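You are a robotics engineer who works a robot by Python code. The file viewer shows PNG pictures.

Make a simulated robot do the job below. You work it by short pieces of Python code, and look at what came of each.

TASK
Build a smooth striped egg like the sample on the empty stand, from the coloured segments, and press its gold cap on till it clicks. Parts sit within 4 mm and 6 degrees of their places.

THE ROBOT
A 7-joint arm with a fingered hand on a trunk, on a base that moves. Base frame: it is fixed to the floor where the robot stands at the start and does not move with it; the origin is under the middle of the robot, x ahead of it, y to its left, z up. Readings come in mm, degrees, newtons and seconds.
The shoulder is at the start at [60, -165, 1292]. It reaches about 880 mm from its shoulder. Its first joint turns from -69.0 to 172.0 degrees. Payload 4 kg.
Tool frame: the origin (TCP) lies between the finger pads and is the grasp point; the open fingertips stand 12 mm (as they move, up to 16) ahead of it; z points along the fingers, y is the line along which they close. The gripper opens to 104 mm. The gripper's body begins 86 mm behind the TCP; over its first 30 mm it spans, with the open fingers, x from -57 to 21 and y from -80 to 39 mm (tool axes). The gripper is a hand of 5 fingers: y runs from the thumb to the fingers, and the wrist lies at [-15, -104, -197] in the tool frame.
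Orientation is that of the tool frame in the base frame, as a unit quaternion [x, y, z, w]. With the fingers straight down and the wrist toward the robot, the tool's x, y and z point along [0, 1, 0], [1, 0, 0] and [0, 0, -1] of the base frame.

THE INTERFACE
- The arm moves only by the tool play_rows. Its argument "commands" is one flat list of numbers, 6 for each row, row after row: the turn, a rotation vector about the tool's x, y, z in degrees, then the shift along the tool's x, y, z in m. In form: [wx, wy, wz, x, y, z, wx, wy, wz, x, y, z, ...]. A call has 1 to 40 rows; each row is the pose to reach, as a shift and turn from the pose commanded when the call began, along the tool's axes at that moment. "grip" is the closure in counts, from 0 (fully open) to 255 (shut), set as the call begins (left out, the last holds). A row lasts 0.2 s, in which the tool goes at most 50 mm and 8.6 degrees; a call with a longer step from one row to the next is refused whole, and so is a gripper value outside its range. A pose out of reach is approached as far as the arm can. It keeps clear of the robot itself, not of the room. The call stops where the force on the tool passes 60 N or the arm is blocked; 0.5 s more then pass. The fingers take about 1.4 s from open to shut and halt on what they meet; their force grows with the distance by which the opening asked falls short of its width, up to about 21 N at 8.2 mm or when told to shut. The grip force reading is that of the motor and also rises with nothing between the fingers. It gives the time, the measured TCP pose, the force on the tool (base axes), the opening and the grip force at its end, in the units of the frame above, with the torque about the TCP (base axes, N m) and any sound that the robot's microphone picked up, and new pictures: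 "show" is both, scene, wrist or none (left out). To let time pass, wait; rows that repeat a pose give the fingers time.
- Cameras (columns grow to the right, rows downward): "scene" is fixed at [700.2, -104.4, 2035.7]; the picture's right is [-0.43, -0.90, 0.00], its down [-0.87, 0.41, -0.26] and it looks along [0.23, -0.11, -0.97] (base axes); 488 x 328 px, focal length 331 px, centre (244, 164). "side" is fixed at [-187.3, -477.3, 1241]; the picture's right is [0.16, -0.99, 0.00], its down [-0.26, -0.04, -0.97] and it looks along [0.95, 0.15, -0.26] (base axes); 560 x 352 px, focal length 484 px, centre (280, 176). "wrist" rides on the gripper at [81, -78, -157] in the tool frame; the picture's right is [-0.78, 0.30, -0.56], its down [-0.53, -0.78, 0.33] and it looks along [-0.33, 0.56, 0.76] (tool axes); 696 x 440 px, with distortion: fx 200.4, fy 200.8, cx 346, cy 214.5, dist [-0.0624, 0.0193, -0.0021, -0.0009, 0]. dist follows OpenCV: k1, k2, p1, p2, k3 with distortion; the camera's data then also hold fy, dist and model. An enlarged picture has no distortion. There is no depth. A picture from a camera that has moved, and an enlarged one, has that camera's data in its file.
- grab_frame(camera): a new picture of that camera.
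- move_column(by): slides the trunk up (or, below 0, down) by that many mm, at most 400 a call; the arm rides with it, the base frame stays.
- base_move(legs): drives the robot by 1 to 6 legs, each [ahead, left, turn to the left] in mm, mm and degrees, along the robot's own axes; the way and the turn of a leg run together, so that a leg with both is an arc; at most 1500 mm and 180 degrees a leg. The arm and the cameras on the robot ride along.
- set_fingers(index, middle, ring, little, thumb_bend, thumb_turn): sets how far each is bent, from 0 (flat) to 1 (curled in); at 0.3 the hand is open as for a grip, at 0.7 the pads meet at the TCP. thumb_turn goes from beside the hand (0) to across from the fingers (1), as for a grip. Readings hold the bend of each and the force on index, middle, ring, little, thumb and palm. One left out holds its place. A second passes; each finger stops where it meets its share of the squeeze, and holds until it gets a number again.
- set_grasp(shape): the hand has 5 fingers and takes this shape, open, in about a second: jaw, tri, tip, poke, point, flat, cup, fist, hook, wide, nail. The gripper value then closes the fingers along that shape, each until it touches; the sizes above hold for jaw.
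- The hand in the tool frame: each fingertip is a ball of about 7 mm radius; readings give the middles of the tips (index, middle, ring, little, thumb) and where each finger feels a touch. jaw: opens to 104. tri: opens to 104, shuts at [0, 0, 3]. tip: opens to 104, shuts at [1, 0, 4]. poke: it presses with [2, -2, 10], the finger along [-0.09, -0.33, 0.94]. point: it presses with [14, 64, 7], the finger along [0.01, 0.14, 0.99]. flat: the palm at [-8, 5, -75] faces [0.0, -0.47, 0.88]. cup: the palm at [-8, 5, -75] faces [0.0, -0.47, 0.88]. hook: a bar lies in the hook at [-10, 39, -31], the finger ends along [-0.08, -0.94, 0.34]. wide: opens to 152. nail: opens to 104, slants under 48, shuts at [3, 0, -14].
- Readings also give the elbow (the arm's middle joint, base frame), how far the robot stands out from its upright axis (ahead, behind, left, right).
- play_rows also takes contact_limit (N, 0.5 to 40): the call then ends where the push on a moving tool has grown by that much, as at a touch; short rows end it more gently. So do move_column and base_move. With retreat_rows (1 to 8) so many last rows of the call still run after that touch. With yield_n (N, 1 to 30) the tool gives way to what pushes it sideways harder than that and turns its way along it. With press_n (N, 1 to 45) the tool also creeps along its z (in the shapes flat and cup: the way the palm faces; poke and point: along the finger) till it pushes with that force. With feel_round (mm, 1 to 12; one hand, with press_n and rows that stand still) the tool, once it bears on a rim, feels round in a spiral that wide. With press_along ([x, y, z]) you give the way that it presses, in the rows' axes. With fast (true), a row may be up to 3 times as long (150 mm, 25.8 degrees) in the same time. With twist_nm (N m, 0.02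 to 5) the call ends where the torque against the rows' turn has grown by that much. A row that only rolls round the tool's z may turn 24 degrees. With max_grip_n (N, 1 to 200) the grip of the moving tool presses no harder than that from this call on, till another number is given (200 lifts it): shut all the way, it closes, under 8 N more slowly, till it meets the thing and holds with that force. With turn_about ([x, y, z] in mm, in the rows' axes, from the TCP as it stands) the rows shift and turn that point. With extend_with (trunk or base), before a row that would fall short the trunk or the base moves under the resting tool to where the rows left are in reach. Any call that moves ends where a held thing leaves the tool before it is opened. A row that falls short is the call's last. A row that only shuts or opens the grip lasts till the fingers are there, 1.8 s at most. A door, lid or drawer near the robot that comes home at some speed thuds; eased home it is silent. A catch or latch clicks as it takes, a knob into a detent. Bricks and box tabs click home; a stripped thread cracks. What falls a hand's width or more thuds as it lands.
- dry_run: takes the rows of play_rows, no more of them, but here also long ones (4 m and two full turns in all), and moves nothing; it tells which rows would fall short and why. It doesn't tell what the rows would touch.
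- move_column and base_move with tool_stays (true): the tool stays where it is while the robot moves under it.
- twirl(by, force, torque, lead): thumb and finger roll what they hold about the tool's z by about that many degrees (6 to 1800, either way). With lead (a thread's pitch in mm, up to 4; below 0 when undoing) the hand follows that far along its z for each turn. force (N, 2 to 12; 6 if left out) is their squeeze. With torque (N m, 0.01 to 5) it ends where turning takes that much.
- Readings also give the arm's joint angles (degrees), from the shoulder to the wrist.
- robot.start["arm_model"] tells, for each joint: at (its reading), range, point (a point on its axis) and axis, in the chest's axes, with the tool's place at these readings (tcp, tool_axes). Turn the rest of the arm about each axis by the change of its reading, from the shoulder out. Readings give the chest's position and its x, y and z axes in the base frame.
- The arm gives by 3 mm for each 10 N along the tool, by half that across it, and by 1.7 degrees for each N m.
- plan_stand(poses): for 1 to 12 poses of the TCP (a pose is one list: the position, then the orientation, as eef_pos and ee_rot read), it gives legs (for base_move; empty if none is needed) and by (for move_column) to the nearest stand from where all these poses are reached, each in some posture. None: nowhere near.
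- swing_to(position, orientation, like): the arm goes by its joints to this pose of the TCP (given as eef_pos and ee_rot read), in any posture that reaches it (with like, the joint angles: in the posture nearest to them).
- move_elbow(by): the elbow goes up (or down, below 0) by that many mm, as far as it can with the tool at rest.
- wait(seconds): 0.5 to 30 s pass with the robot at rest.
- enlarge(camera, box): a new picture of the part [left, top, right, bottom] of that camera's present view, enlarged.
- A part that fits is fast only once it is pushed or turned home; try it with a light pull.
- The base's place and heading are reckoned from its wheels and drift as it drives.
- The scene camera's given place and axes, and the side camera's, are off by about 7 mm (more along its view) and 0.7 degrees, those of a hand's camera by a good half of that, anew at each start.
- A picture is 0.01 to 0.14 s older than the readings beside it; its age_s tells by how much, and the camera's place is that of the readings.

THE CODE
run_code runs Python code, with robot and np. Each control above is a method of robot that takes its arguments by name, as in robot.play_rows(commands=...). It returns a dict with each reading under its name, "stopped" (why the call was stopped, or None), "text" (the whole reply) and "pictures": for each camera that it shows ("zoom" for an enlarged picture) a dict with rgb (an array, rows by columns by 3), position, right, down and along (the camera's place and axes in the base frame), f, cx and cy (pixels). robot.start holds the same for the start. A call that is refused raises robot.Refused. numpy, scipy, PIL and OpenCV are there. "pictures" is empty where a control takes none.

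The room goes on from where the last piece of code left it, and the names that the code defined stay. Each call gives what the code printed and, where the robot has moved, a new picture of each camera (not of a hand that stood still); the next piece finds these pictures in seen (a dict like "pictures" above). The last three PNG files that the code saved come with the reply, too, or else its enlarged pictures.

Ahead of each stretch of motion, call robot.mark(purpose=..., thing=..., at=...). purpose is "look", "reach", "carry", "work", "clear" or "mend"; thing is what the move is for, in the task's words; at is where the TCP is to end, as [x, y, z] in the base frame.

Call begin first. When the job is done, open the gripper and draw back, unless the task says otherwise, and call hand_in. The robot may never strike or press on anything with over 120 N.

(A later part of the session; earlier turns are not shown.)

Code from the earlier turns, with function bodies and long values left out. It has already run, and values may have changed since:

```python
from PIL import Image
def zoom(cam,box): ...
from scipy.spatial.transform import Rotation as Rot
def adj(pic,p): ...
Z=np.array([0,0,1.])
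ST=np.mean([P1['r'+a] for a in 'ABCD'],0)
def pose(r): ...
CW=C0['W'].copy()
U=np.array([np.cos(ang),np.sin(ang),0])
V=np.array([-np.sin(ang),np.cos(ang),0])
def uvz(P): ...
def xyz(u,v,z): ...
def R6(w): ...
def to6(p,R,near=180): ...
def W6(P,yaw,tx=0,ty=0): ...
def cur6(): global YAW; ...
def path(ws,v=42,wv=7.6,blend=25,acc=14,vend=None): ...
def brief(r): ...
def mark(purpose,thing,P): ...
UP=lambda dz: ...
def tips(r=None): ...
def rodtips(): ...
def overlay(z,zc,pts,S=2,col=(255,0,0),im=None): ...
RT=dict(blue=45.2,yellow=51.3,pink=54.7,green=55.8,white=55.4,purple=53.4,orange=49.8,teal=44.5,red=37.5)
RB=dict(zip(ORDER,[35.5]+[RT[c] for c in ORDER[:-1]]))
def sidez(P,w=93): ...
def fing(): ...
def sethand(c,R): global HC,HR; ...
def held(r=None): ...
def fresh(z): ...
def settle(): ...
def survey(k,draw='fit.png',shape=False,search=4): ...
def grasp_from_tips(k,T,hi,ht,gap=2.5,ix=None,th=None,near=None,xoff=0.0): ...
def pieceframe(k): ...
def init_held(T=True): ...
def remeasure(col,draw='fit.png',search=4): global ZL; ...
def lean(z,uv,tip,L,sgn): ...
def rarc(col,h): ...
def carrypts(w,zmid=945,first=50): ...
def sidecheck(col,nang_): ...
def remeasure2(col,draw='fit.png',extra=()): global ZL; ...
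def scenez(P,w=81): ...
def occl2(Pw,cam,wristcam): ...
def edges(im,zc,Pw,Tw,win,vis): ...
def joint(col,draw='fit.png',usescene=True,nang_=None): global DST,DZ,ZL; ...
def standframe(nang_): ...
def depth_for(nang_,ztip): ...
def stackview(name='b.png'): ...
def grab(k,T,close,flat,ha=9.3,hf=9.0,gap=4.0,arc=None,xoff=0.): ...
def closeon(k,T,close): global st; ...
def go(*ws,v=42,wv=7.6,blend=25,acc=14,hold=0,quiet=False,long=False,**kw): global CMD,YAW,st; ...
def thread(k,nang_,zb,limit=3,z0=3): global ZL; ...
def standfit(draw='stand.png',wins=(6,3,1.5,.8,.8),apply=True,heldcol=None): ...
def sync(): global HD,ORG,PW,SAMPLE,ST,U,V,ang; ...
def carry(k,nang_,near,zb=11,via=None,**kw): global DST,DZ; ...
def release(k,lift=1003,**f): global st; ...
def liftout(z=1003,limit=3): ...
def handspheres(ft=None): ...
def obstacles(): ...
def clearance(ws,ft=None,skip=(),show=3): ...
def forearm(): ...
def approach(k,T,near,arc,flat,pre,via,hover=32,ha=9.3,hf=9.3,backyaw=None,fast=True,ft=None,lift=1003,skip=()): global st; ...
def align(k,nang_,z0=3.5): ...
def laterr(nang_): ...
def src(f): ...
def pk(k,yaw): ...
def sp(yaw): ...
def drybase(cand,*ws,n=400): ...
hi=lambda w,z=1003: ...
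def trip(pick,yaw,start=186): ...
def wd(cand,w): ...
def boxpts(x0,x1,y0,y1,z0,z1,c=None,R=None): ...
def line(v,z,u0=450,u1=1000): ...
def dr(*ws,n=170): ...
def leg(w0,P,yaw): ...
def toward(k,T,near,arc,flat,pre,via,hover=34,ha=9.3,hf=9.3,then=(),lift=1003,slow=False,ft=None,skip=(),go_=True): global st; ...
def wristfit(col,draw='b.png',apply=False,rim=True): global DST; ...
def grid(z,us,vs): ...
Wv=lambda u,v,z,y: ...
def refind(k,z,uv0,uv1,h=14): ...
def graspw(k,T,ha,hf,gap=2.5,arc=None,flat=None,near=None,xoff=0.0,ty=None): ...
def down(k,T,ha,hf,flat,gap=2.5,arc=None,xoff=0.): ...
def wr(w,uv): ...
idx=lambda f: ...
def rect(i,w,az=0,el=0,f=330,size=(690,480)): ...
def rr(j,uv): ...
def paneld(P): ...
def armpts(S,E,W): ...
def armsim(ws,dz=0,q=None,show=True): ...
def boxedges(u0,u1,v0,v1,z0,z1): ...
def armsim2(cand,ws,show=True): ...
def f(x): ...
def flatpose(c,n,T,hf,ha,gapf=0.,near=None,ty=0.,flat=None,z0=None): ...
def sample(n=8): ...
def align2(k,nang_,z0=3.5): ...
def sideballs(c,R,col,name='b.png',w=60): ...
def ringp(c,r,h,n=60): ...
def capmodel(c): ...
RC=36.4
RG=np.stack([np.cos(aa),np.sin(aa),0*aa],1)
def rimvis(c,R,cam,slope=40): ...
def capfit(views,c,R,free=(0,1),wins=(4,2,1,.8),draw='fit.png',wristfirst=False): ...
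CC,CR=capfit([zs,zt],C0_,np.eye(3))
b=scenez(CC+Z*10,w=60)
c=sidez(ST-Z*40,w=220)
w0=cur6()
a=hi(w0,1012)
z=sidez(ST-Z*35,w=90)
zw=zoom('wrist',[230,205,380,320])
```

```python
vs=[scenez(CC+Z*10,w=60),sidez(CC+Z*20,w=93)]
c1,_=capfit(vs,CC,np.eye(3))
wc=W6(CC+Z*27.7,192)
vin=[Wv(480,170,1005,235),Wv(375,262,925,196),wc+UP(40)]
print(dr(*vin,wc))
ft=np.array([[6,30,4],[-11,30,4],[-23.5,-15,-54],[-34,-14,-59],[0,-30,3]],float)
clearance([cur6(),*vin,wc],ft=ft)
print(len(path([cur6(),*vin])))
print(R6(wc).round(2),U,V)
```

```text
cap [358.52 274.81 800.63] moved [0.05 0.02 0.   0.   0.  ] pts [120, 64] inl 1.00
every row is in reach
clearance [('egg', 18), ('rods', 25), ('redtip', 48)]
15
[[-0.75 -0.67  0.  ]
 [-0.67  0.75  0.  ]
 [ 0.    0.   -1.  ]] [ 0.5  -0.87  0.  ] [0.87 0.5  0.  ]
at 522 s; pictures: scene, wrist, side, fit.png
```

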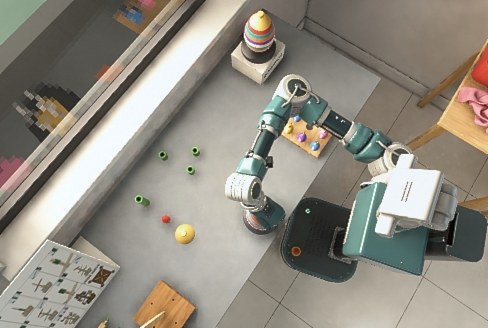

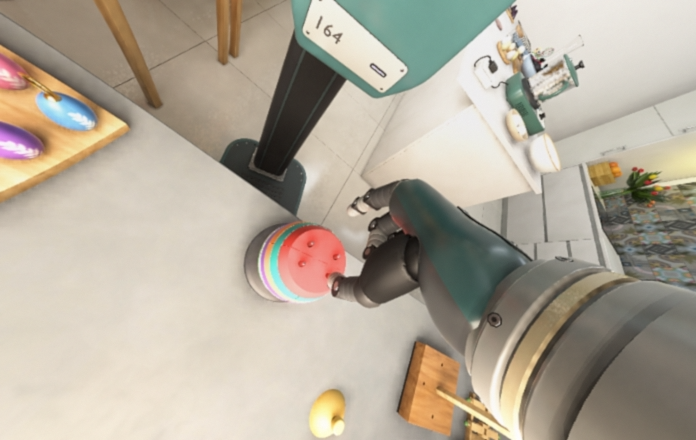

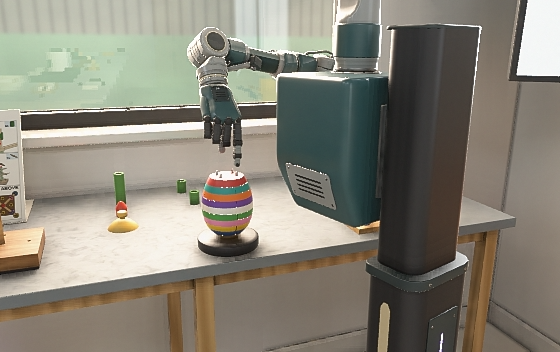

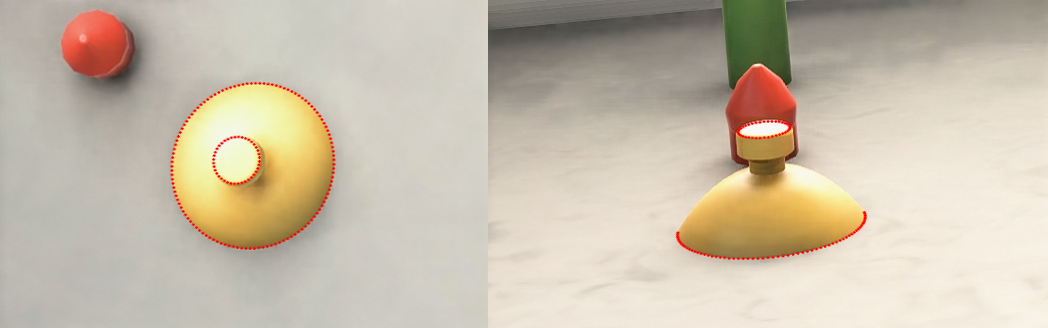

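```python
mark('reach','gold cap',wc)
st=robot.set_grasp(shape='tri'); print(st['fingertips'],st['width'],[uvz(t).round() for t in tips()])
go(*vin,grip=135,long=True)
settle(); brief(st); fing(); print(st['fingertips'])
zs=sidez(CC+Z*45,w=110); Image.fromarray(zs[0]['rgb']).save('a.png')
```

```text
[[7.8, 57.1, 3.1], [-9.0, 54.4, 4.6], [-24.3, -9.7, -54.3], [-35.7, -9.9, -62.2], [0.1, -57.9, 2.9]] 102.2 [array([ 583.,   23., 1002.]), array([ 566.,   25., 1001.]), array([ 549.,   79., 1069.]), array([ 538.,   77., 1077.]), array([ 570.,  136., 1020.])]
t 526.9 stopped None uvz [358.93 273.92 868.  ] yaw/tilt [191.88  -0.17  -0.19] F [0.3, -0.1, 0.4] T [-0.05, 0.03, 0.02] w 48.7 ff [0.1, 0.0, 0.1, 0.0, 0.0, 0.0] q [ 84.  -1. -91.  51. 109. -55. -40.] elbow [ 755.  177. 1090.]
    ["joints allow a turn about the tool's z of: [120.0, -20.0]", 'stops so far: 1']
t 526.9 stopped None uvz [361.01 276.35 867.66] yaw/tilt [191.87  -0.14  -0.17] F [0.3, -0.1, 0.4] T [-0.05, 0.03, 0.02] w 48.7 ff [0.1, 0.0, 0.1, 0.0, 0.0, 0.0] q [ 84.  -1. -91.  51. 109. -55. -40.] elbow [ 755.  177. 1090.]
    ["joints allow a turn about the tool's z of: [120.0, -20.0]", 'stops so far: 1']
526.9 bend [0.51, 0.51, 0.95, 0.96, 0.51, 1.0] ix [9.0, 31.1, 4.4] th [0.1, -31.7, 2.3] ff [0.1, 0.0, 0.1, 0.0, 0.0, 0.0] 0.0 None
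[[9.0, 31.1, 4.4], [-9.0, 31.9, 4.5], [-24.9, -7.1, -54.7], [-37.0, -7.5, -61.8], [0.1, -31.7, 2.3]]
at 527 s; pictures: scene, wrist, side, a.png
```

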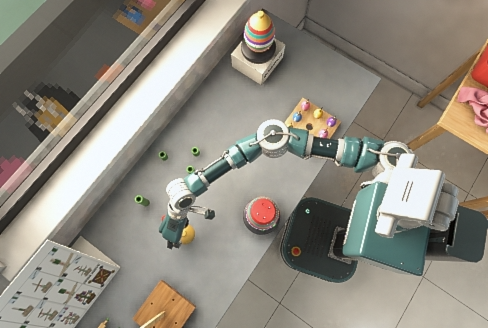

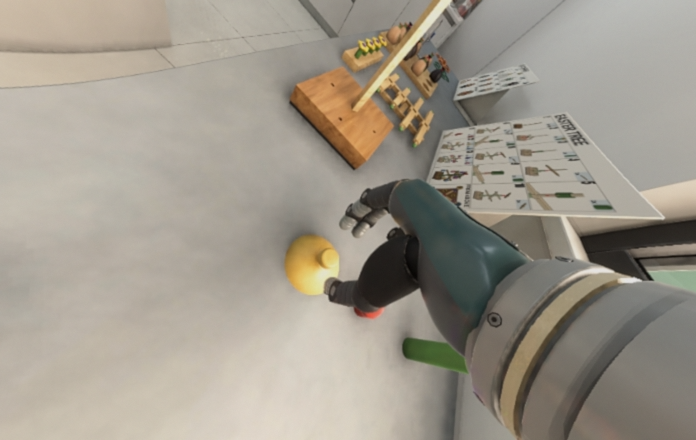

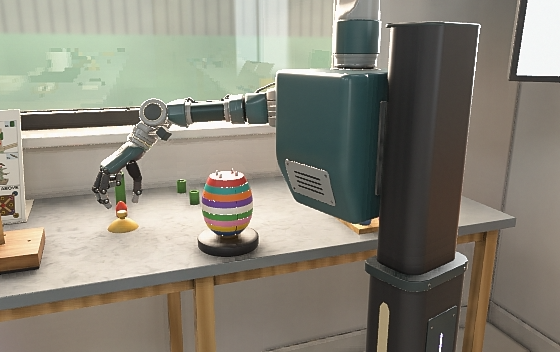

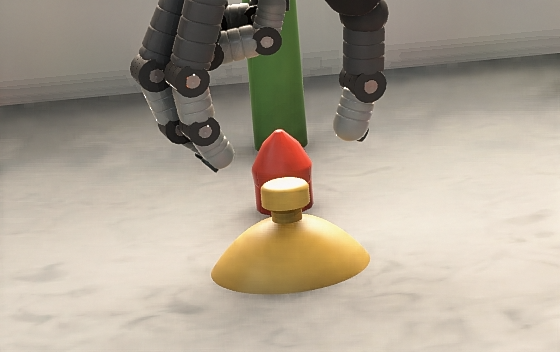

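```python
w=robot.grab_frame(camera='wrist')['pictures']['wrist']; fresh(w); brief(st)
zw=zoom('wrist',[255,205,405,305]); vw=(zw,adj(zw,CW),1.0)
cw,_=capfit([vw],CC,np.eye(3),free=(0,1),wins=(8,4,2,1),draw='fit.png',wristfirst=True)
cw3,_=capfit([vw],cw,np.eye(3),free=(0,1,2),wins=(2,1),draw=None,wristfirst=True)
zs=sidez(CC+Z*55,w=93); T=tips()
ring=lambda c,cam,r=7:np.array([c+r*(np.cos(a)*cam['right']+np.sin(a)*cam['down']) for a in np.linspace(0,6.28,24)])
Image.fromarray(overlay(zs[0],zs[1],np.vstack([ring(T[i],zs[1]) for i in (0,1,4)]),S=2)).save('a.png')
Image.fromarray(overlay(vw[0],vw[1],np.vstack([ring(T[i],vw[1]) for i in (0,1,4)]),S=1)).save('b.png')
```

```text
[255, 190, 425, 345]
t 526.9 stopped None uvz [361.01 276.35 867.66] yaw/tilt [191.87  -0.14  -0.17] F [0.3, -0.1, 0.4] T [-0.05, 0.03, 0.02] w 48.7 ff [0.1, 0.0, 0.1, 0.0, 0.0, 0.0] q [ 84.  -1. -91.  51. 109. -55. -40.] elbow [ 755.  177. 1090.]
    ["joints allow a turn about the tool's z of: [120.0, -20.0]", 'stops so far: 1']
cap [357.67 274.94 800.63] moved [-0.26  0.83  0.    0.    0.  ] pts [91] inl 0.83
cap [358.15 274.73 802.05] moved [ 0.06 -0.53  1.42  0.    0.  ] pts [91] inl 1.00
at 527 s; pictures: fit.png, a.png, b.png
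```

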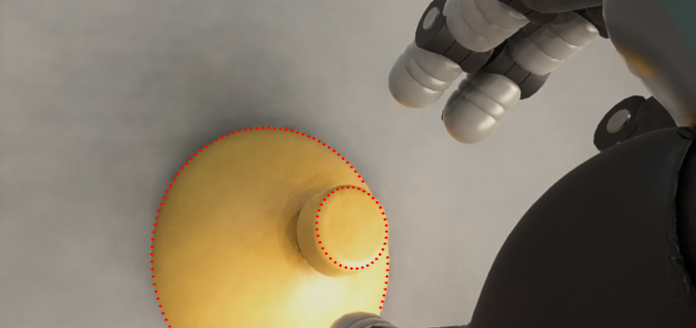

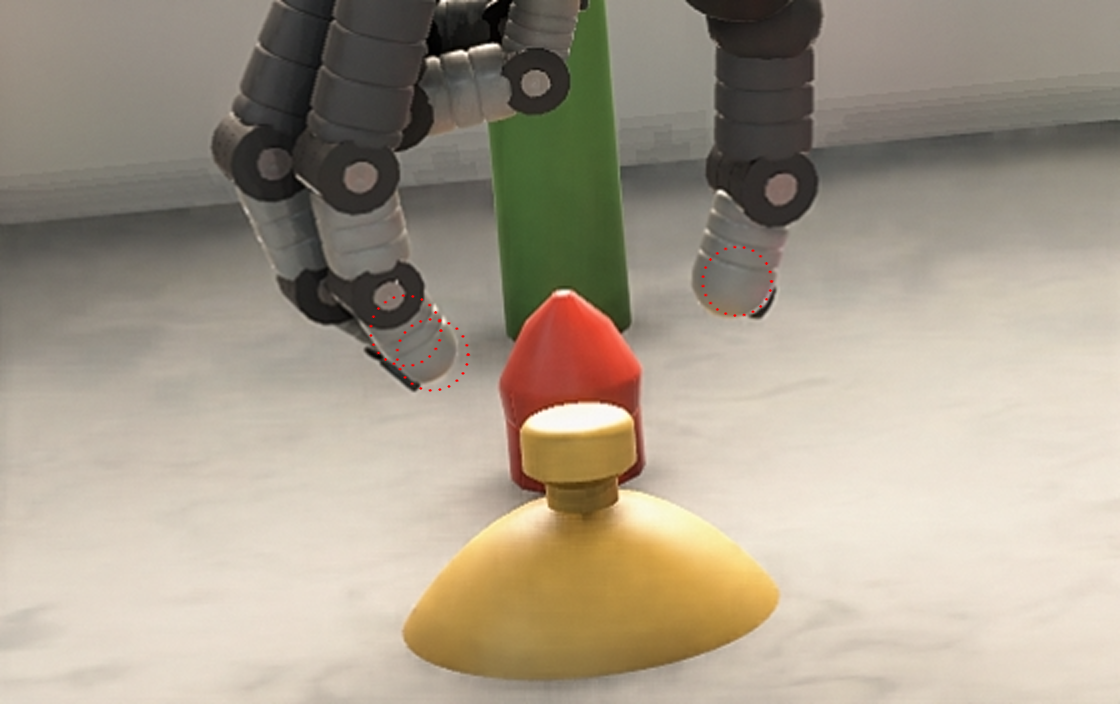

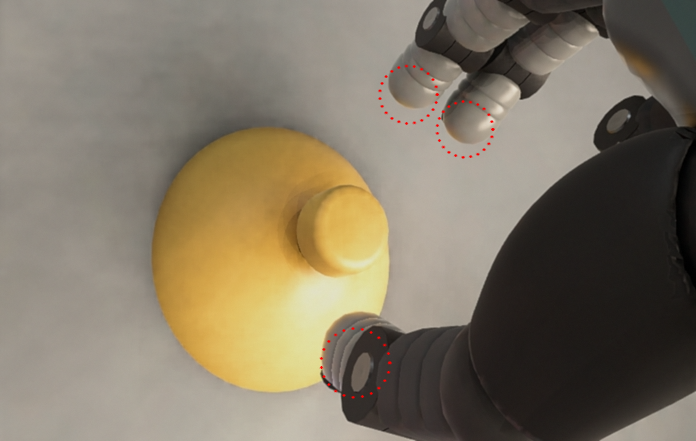

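```python
Rt=R6(wc); cap0=xyz(358.3,274.8,800.6)
wc=W6(cap0+Z*31.8-1.8*Rt[:,1],192)
mark('reach','gold cap',wc)
go(wc,v=22)
settle(); brief(st)
zs=sidez(CC+Z*30,w=93); T=tips()
Image.fromarray(overlay(zs[0],zs[1],np.vstack([ring(T[i],zs[1]) for i in (0,1,4)]),S=2)).save('a.png')
zw=zoom('wrist',[275,190,425,290]); vw=(zw,adj(zw,CW),1.0)
cw3,_=capfit([vw],cw,np.eye(3),free=(0,1,2),wins=(4,2,1),draw=None,wristfirst=True)
p,Rt=pose(st); print('cap in tool',Rt.T@(cw3-p))
Image.fromarray(zw['rgb']).save('b.png')
```

```text
t 528.2 stopped None uvz [358.44 274.67 834.4 ] yaw/tilt [191.77   0.11   0.04] F [0.2, 0.0, -0.1] T [-0.02, 0.03, 0.0] w 48.7 ff [0.0, 0.0, 0.0, 0.0, 0.0, 0.0] q [ 81.  -2. -91.  49. 107. -54. -42.] elbow [ 747.  172. 1070.]
    ["joints allow a turn about the tool's z of: [120.0, -20.0]", 'stops so far: 1']
t 528.2 stopped None uvz [361.46 274.97 833.16] yaw/tilt [191.72   0.21   0.27] F [0.2, 0.0, -0.1] T [-0.02, 0.03, 0.0] w 48.7 ff [0.0, 0.0, 0.0, 0.0, 0.0, 0.0] q [ 81.  -2. -91.  49. 107. -54. -42.] elbow [ 747.  172. 1070.]
    ["joints allow a turn about the tool's z of: [120.0, -20.0]", 'stops so far: 1']
cap [358.82 274.19 801.69] moved [-0.07 -1.38  1.06  0.    0.  ] pts [54] inl 1.00
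cap in tool [ 0.08  2.85 31.46]
at 528 s; pictures: scene, wrist, side, a.png, b.png
```

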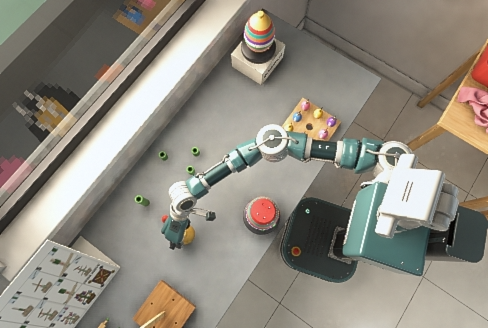

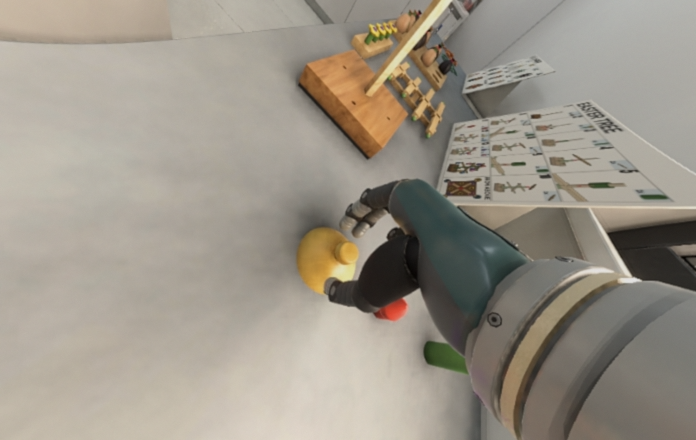

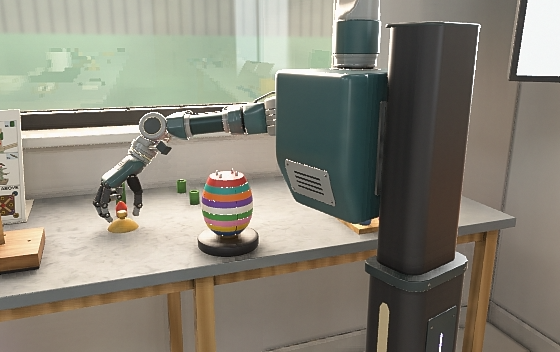

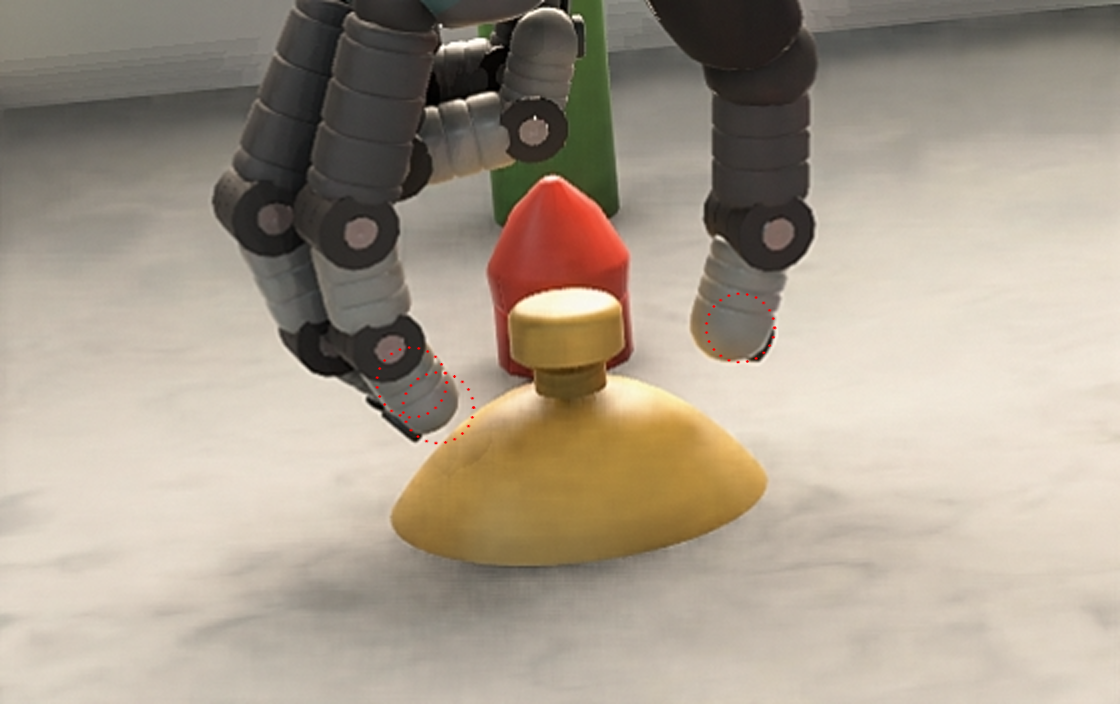

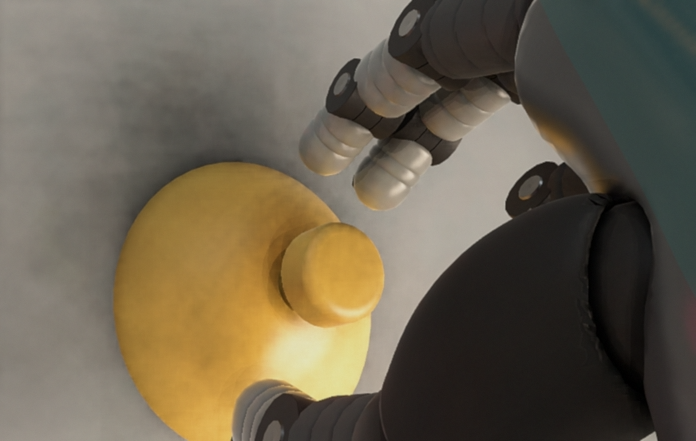

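```python
st=robot.play_rows(commands=[0]*6,grip=255,max_grip_n=12); brief(st); fing(); print(st['fingertips'])
settle()
zs=sidez(CC+Z*30,w=93); Image.fromarray(zs[0]['rgb']).resize((1120,704),Image.BICUBIC).save('a.png')
zw=zoom('wrist',[275,190,425,290]); vw=(zw,adj(zw,CW),1.0)
cg,Rg=capfit([vw,zs],cap0,np.eye(3),free=(0,1,2,3,4),wins=(4,2,1),draw='fit.png',wristfirst=True)
Image.fromarray(zw['rgb']).save('b.png')
```

```text
t 530.2 stopped None uvz [358.35 274.72 834.8 ] yaw/tilt [191.77  -0.04   0.11] F [0.6, 0.1, 0.3] T [0.06, -0.01, 0.02] w 13.3 ff [3.0, 6.5, 0.1, 0.0, 7.7, 0.0] q [ 81.  -2. -91.  49. 107. -54. -42.] elbow [ 745.  173. 1072.]
    ['mean force: [0.06, 0.16, 0.13]', 'touch: [[6.0, 7.6, 2.1], [-4.7, 8.7, 6.2], -, -, [0.1, -12.5, 1.3]]', "joints allow a turn about the tool's z of: [120.0, -20.0]", 'stops so far: 1']
530.2 bend [0.66, 0.66, 0.96, 0.97, 0.64, 1.0] ix [8.9, 12.2, 4.0] th [0.1, -16.7, 3.6] ff [3.0, 6.5, 0.1, 0.0, 7.7, 0.0] 8.3 [[6.0, 7.6, 2.1], [-4.7, 8.7, 6.2], None, None, [0.1, -12.5, 1.3]]
[[8.9, 12.2, 4.0], [-8.9, 12.0, 3.7], [-25.4, -7.5, -56.6], [-36.6, -7.4, -63.8], [0.1, -16.7, 3.6]]
cap [359.9  273.69 801.23] moved [-0.17 -1.94  0.63  0.22  0.08] pts [56, 64] inl 1.00
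at 530 s; pictures: scene, wrist, side, a.png, fit.png, b.png
```

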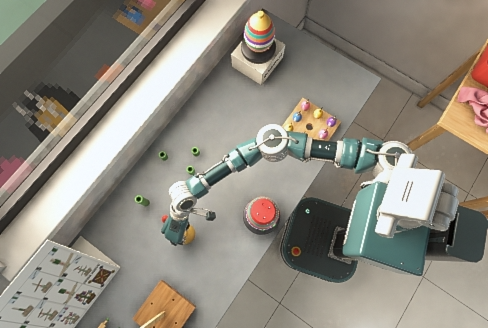

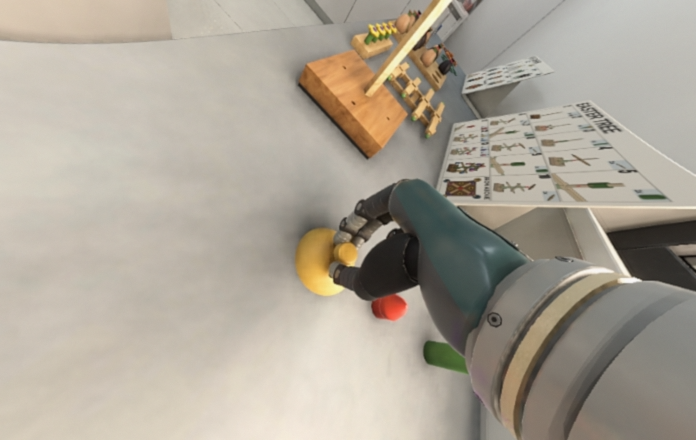

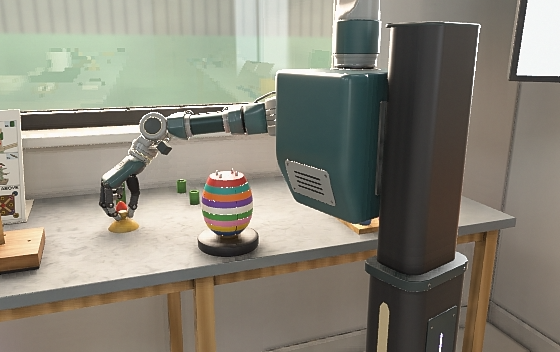

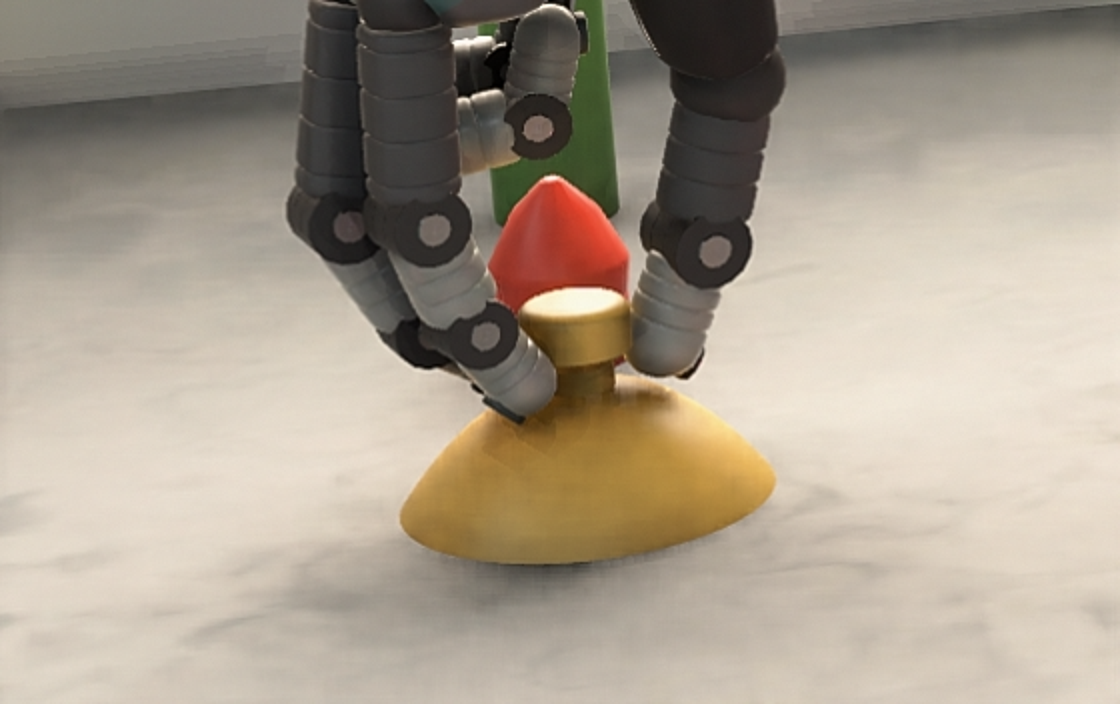

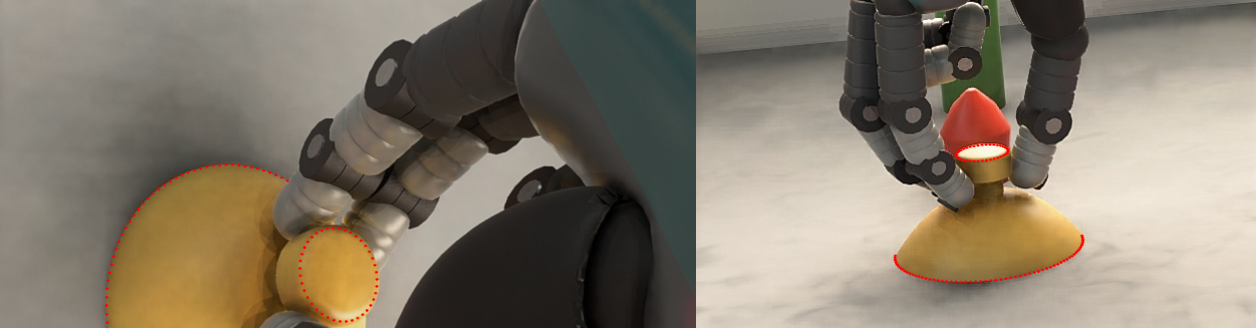

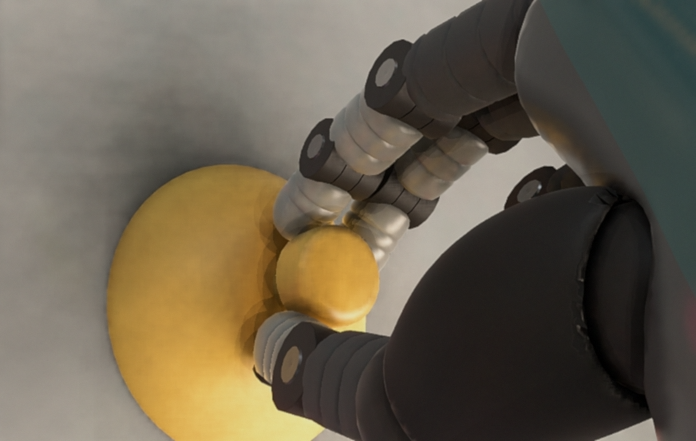

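```python
sethand(cg,Rg)
top=np.r_[ST[:2],ST[2]-8.5]
mark('carry','gold cap',top+Z*32)
go(cur6()+UP(22),v=12); settle(); fing()
c,R=held(); zs=sidez(c+Z*30,w=93); zw=zoom('wrist',[275,205,425,305]); vw=(zw,adj(zw,CW),1.0)
cg,Rg=capfit([vw,zs],c,R,free=(0,1,2,3,4),wins=(8,4,2,1),draw='fit.png',wristfirst=True); print(Rg[:,2])
Image.fromarray(zs[0]['rgb']).resize((1120,704),Image.BICUBIC).save('a.png')
```

```text
t 531.3 stopped None uvz [358.94 274.15 857.4 ] yaw/tilt [191.77  -0.04   0.11] F [-1.2, 0.8, -0.3] T [0.01, 0.02, 0.01] w 13.3 ff [3.7, 6.8, 0.0, 0.0, 8.3, 0.0] q [ 82.  -2. -90.  50. 107. -55. -41.] elbow [ 750.  175. 1086.]
    ['touch: [[5.8, 8.0, 2.1], [-5.4, 8.8, 4.4], -, -, [0.1, -12.4, 1.4]]', "joints allow a turn about the tool's z of: [120.0, -20.0]", 'stops so far: 1']
531.3 bend [0.66, 0.66, 1.0, 1.0, 0.63, 1.0] ix [8.9, 12.2, 4.0] th [1.1, -16.9, 3.2] ff [3.7, 6.8, 0.0, 0.0, 8.3, 0.0] 8.5 [[5.8, 8.0, 2.1], [-5.4, 8.8, 4.4], None, None, [0.1, -12.4, 1.4]]
cap [359.99 272.23 824.25] moved [-0.18 -1.88  1.92 -1.78 -0.58] pts [71, 60] inl 0.82
[-0.01  0.03  1.  ]
at 531 s; pictures: scene, wrist, side, fit.png, a.png
```

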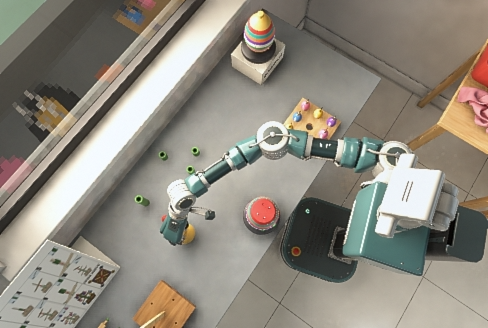

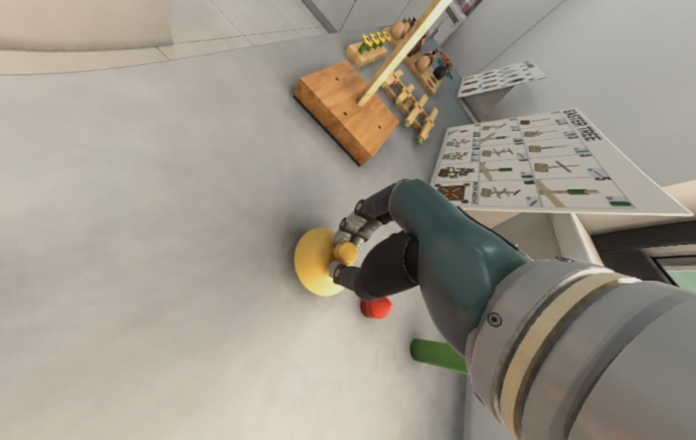

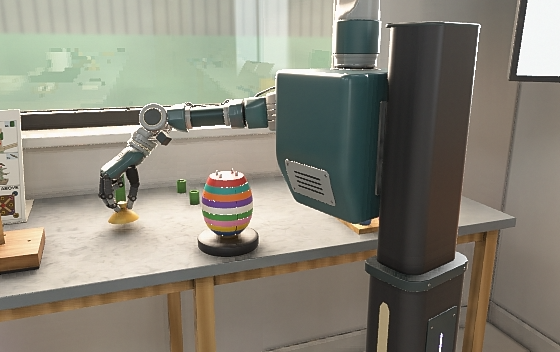

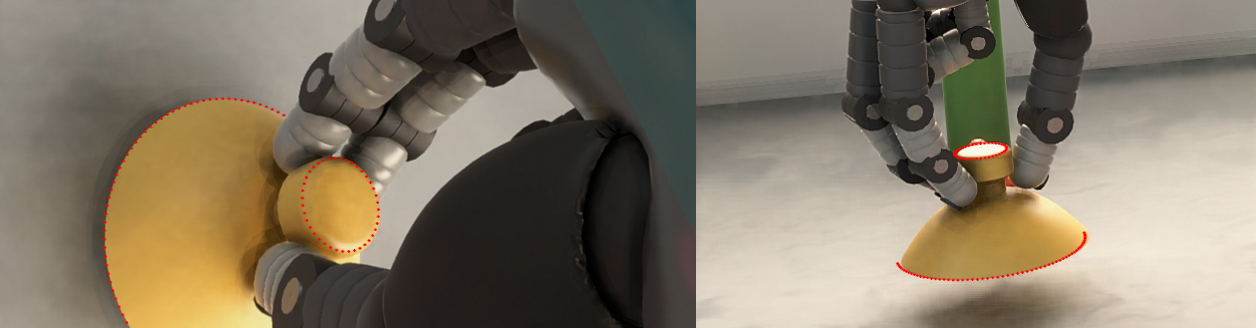

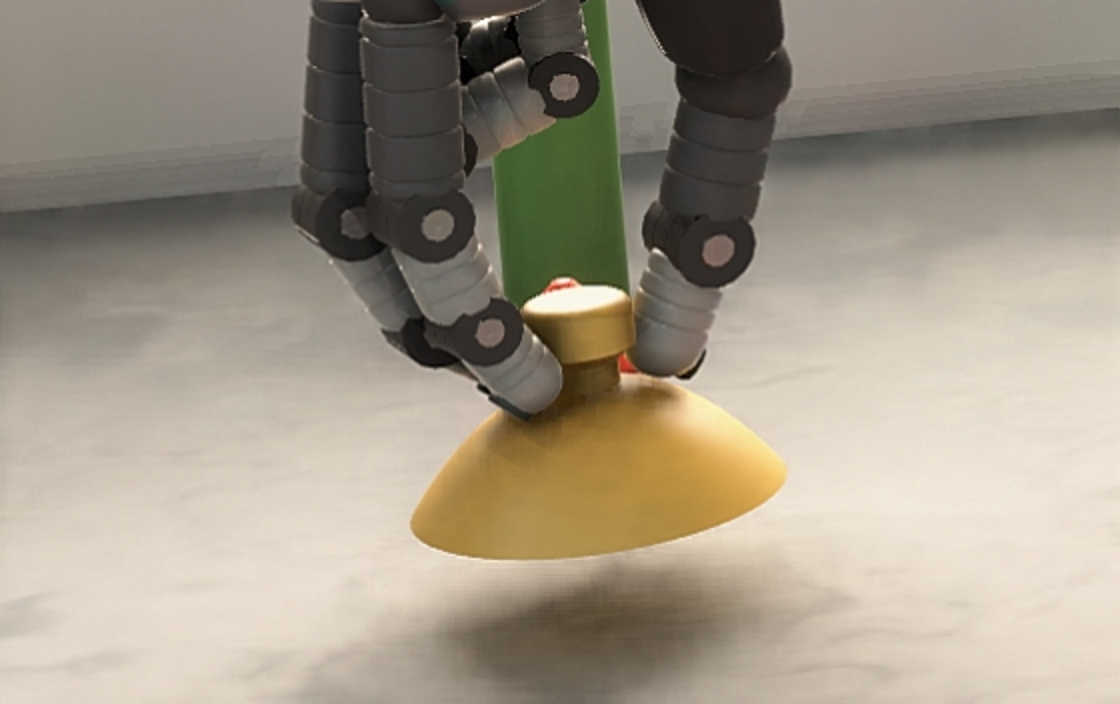

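```python
sethand(cg,Rg); print(HC)
def cappose(P,yaw):
    R0=R6(W6(P,yaw)); n=(R0@HR)[:,2]; ax=np.cross(n,Z); Rr=Rot.from_rotvec(ax/np.linalg.norm(ax)*np.arcsin(np.linalg.norm(ax))).as_matrix()@R0
    return to6(P-Rr@HC,Rr,near=yaw)
wt=cappose(top,188); print(wt,uvz(wt[:3]))
w0=cur6(); m1=w0.copy(); m1[:3]=xyz(375,258,950); m2=wt.copy(); m2[:3]=xyz(470,175,1036); m3=wt+UP(36); m4=wt+UP(17)
print(dr(m1,m2,m3,m4,wt,wt-UP(12)))
ps=path([w0,m1,m2,m3,m4],v=34,acc=10)
for w in ps:
    c=w[:3]+R6(w)@HC; print(uvz(c).round(), round(np.linalg.norm((c-top)[:2])), end=' | ')
```

```text
[ 2.29  0.46 30.43]
[ 801.92 -220.21  993.96  188.     -1.33   -0.44] [574.39  87.12 993.96]
every row is in reach
[361. 271. 832.] 282 | [364. 268. 848.] 278 | [368. 264. 874.] 272 | [374. 257. 905.] 264 | [387. 245. 930.] 246 | [407. 227. 949.] 219 | [427. 210. 967.] 192 | [448. 192. 986.] 165 | [ 469.  173. 1001.] 137 | [ 493.  153. 1004.] 106 | [ 518.  132. 1003.] 73 | [ 542.  112. 1001.] 41 | [560.  96. 999.] 18 | [571.  87. 994.] 4 | [574.  85. 986.] 0 | [574.  85. 981.] 0 |
at 531 s; pictures: scene, wrist, side
```

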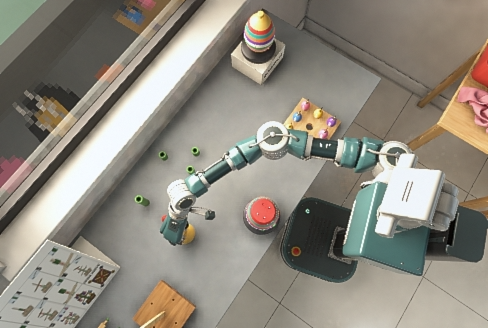

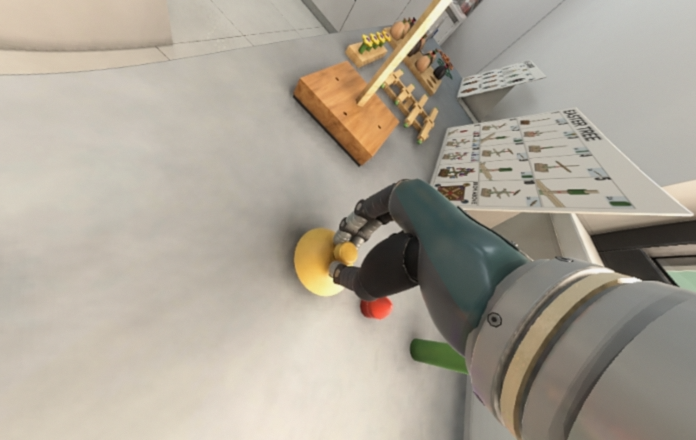

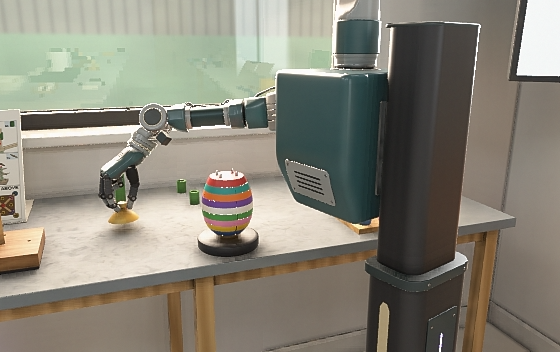

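```python
vs=[scenez(top,w=81),sidez(top,w=93)]
ct,_=capfit(vs,top,np.eye(3),free=(0,1),wins=(3,2,1),draw='a.png')
print('rod centre',uvz(rodtips().mean(0)),[uvz(r) for r in rodtips()])
Image.fromarray(overlay(vs[0][0],vs[0][1],rodtips(),S=2)).save('b.png')
mark('carry','gold cap',wt)
go(m1,m2,m3,wt+UP(19),v=34,acc=10,long=True); settle(); brief(st); fing()
c,R=held(); zs=sidez(c+Z*5,w=93); zw=zoom('wrist',[255,205,405,325]); vw=(zw,adj(zw,CW),1.0)
cg,Rg=capfit([vw,zs],c,R,free=(0,1,2,3,4),wins=(8,4,2,1),draw='fit.png',wristfirst=True); print(Rg[:,2])
```

```text
cap [573.01  85.16 963.54] moved [-0.04  0.57  0.    0.    0.  ] pts [106, 61] inl 0.67
rod centre [573.52  84.91 972.04] [array([554.29,  94.82, 972.04]), array([556.96,  70.92, 972.04]), array([590.08,  98.81, 972.04]), array([592.75,  75.11, 972.04])]
t 535.7 stopped None uvz [ 571.87   87.38 1014.5 ] yaw/tilt [188.    -1.38  -0.23] F [1.0, 0.4, -1.2] T [-0.01, -0.01, 0.02] w 11.6 ff [4.2, 8.4, 0.0, 0.0, 11.4, 0.0] q [106.  40. -91. 127. 100. -52.   8.] elbow [ 992.  171. 1206.]
    ['touch: [[7.1, 8.4, 1.1], [-4.8, 9.9, 5.4], -, -, [0.4, -11.6, 2.4]]', "joints allow a turn about the tool's z of: [200.0, -190.0]", 'stops so far: 1']
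t 535.7 stopped None uvz [ 574.77   87.51 1012.92] yaw/tilt [188.09  -1.23  -0.21] F [1.0, 0.4, -1.2] T [-0.01, -0.01, 0.02] w 11.6 ff [4.2, 8.4, 0.0, 0.0, 11.4, 0.0] q [106.  40. -91. 127. 100. -52.   8.] elbow [ 992.  171. 1206.]
    ['touch: [[7.1, 8.4, 1.1], [-4.8, 9.9, 5.4], -, -, [0.4, -11.6, 2.4]]', "joints allow a turn about the tool's z of: [200.0, -190.0]", 'stops so far: 1']
535.7 bend [0.66, 0.66, 1.0, 1.0, 0.63, 1.0] ix [9.2, 10.7, 4.4] th [0.7, -15.7, 3.0] ff [4.2, 8.4, 0.0, 0.0, 11.4, 0.0] 12.2 [[7.1, 8.4, 1.1], [-4.8, 9.9, 5.4], None, None, [0.4, -11.6, 2.4]]
cap [575.46  85.93 982.36] moved [ 1.38 -0.92 -0.14 -3.83 -1.64] pts [71, 59] inl 0.90
[-0.03  0.07  1.  ]
at 536 s; pictures: scene, wrist, side, a.png, b.png, fit.png
```

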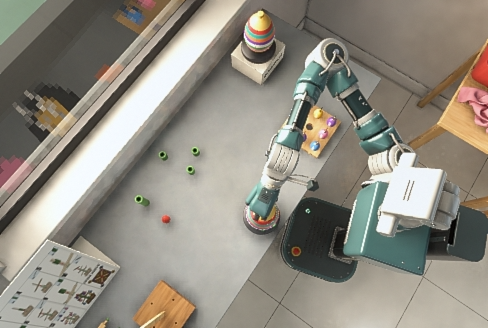

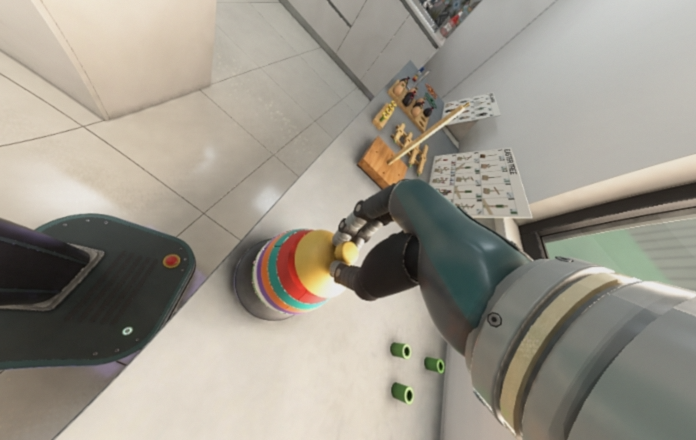

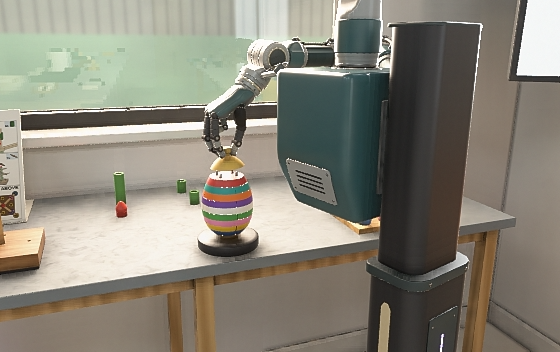

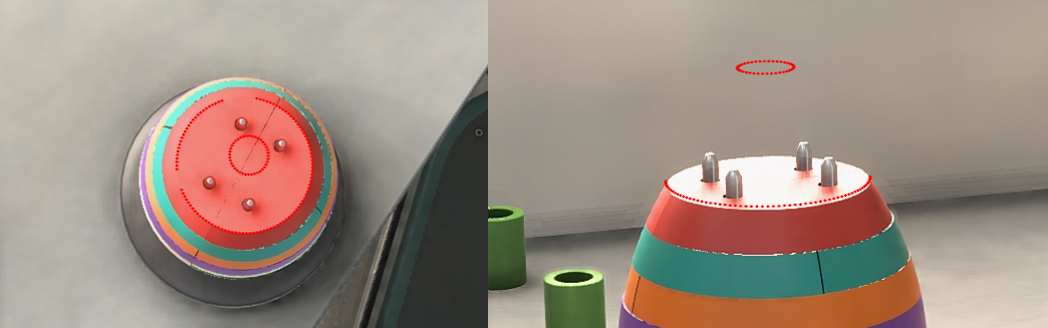

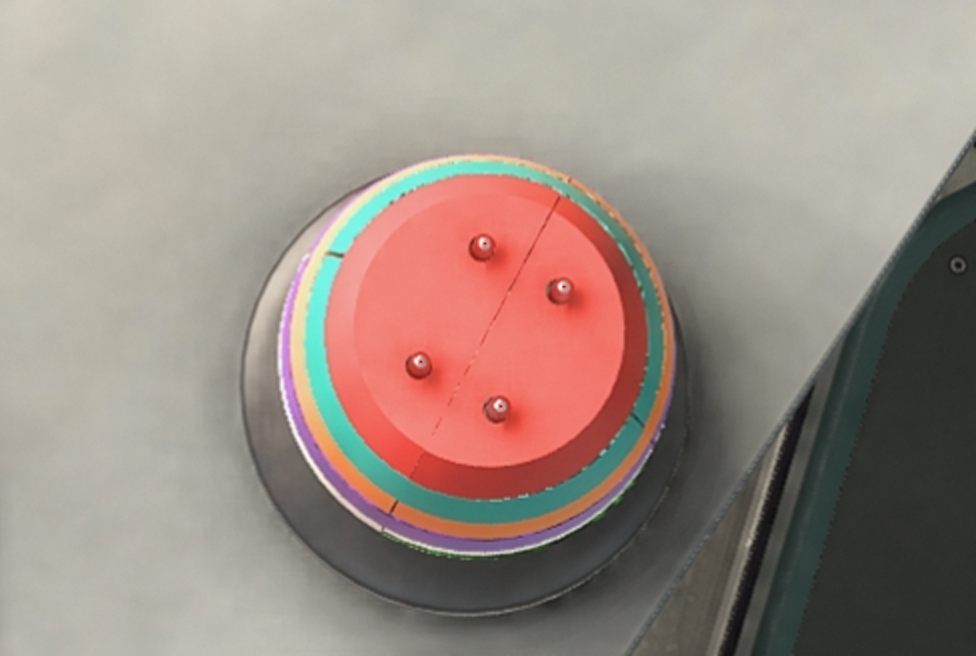

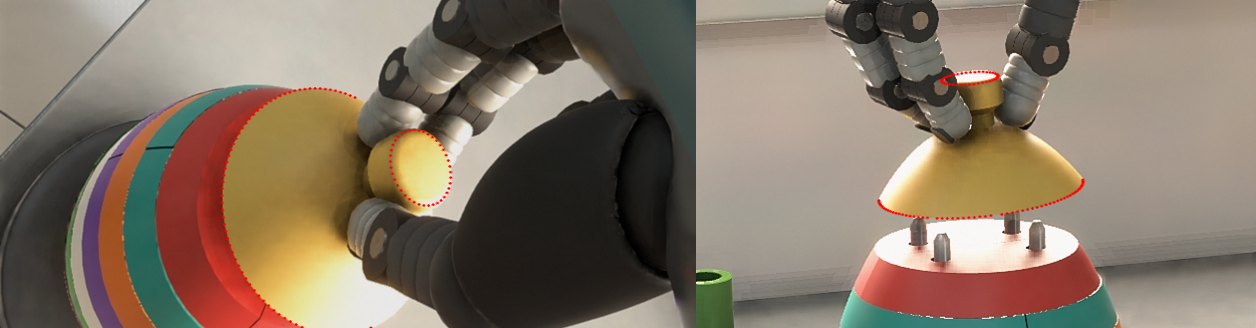

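```python
def both(c,R,win=(3,2,1)):
    zs=sidez(c+Z*8,w=93); zw=zoom('wrist',[262,215,382,315]); vw=(zw,adj(zw,CW),1.0)
    cg,Rg=capfit([vw,zs],c,R,free=(0,1,2,3,4),wins=win,draw=None,wristfirst=True)
    P=cg+RG@Rg.T*RC; K=cg+(RG[::3]*10+Z*41)@Rg.T; E=top+RG*36.5; E2=top+RG*44.2-Z*14
    im=overlay(zs[0],zs[1],np.r_[P[::2],K],S=2); im=overlay(zs[0],zs[1],np.r_[E[::2],rodtips()],S=2,col=(0,0,255),im=im); Image.fromarray(im).save('a.png')
    im=overlay(zw,vw[1],np.r_[P[::2],K],S=2); im=overlay(zw,vw[1],np.r_[E[::2],E2[::2]],S=2,col=(0,0,255),im=im); Image.fromarray(im).save('b.png')
    print('cap-top',(uvz(cg)-uvz(top)).round(2),'tilt u,v deg',np.degrees([Rg[:,2]@U,Rg[:,2]@V]).round(2))
    return cg,Rg
cg,Rg=both(cg,Rg)
```

```text
cap [575.42  85.93 982.35] moved [-0.02  0.03 -0.01  0.03  0.02] pts [71, 59] inl 0.89
cap-top [ 1.9   1.01 18.81] tilt u,v deg [-4.22  0.69]
at 536 s; pictures: a.png, b.png
```

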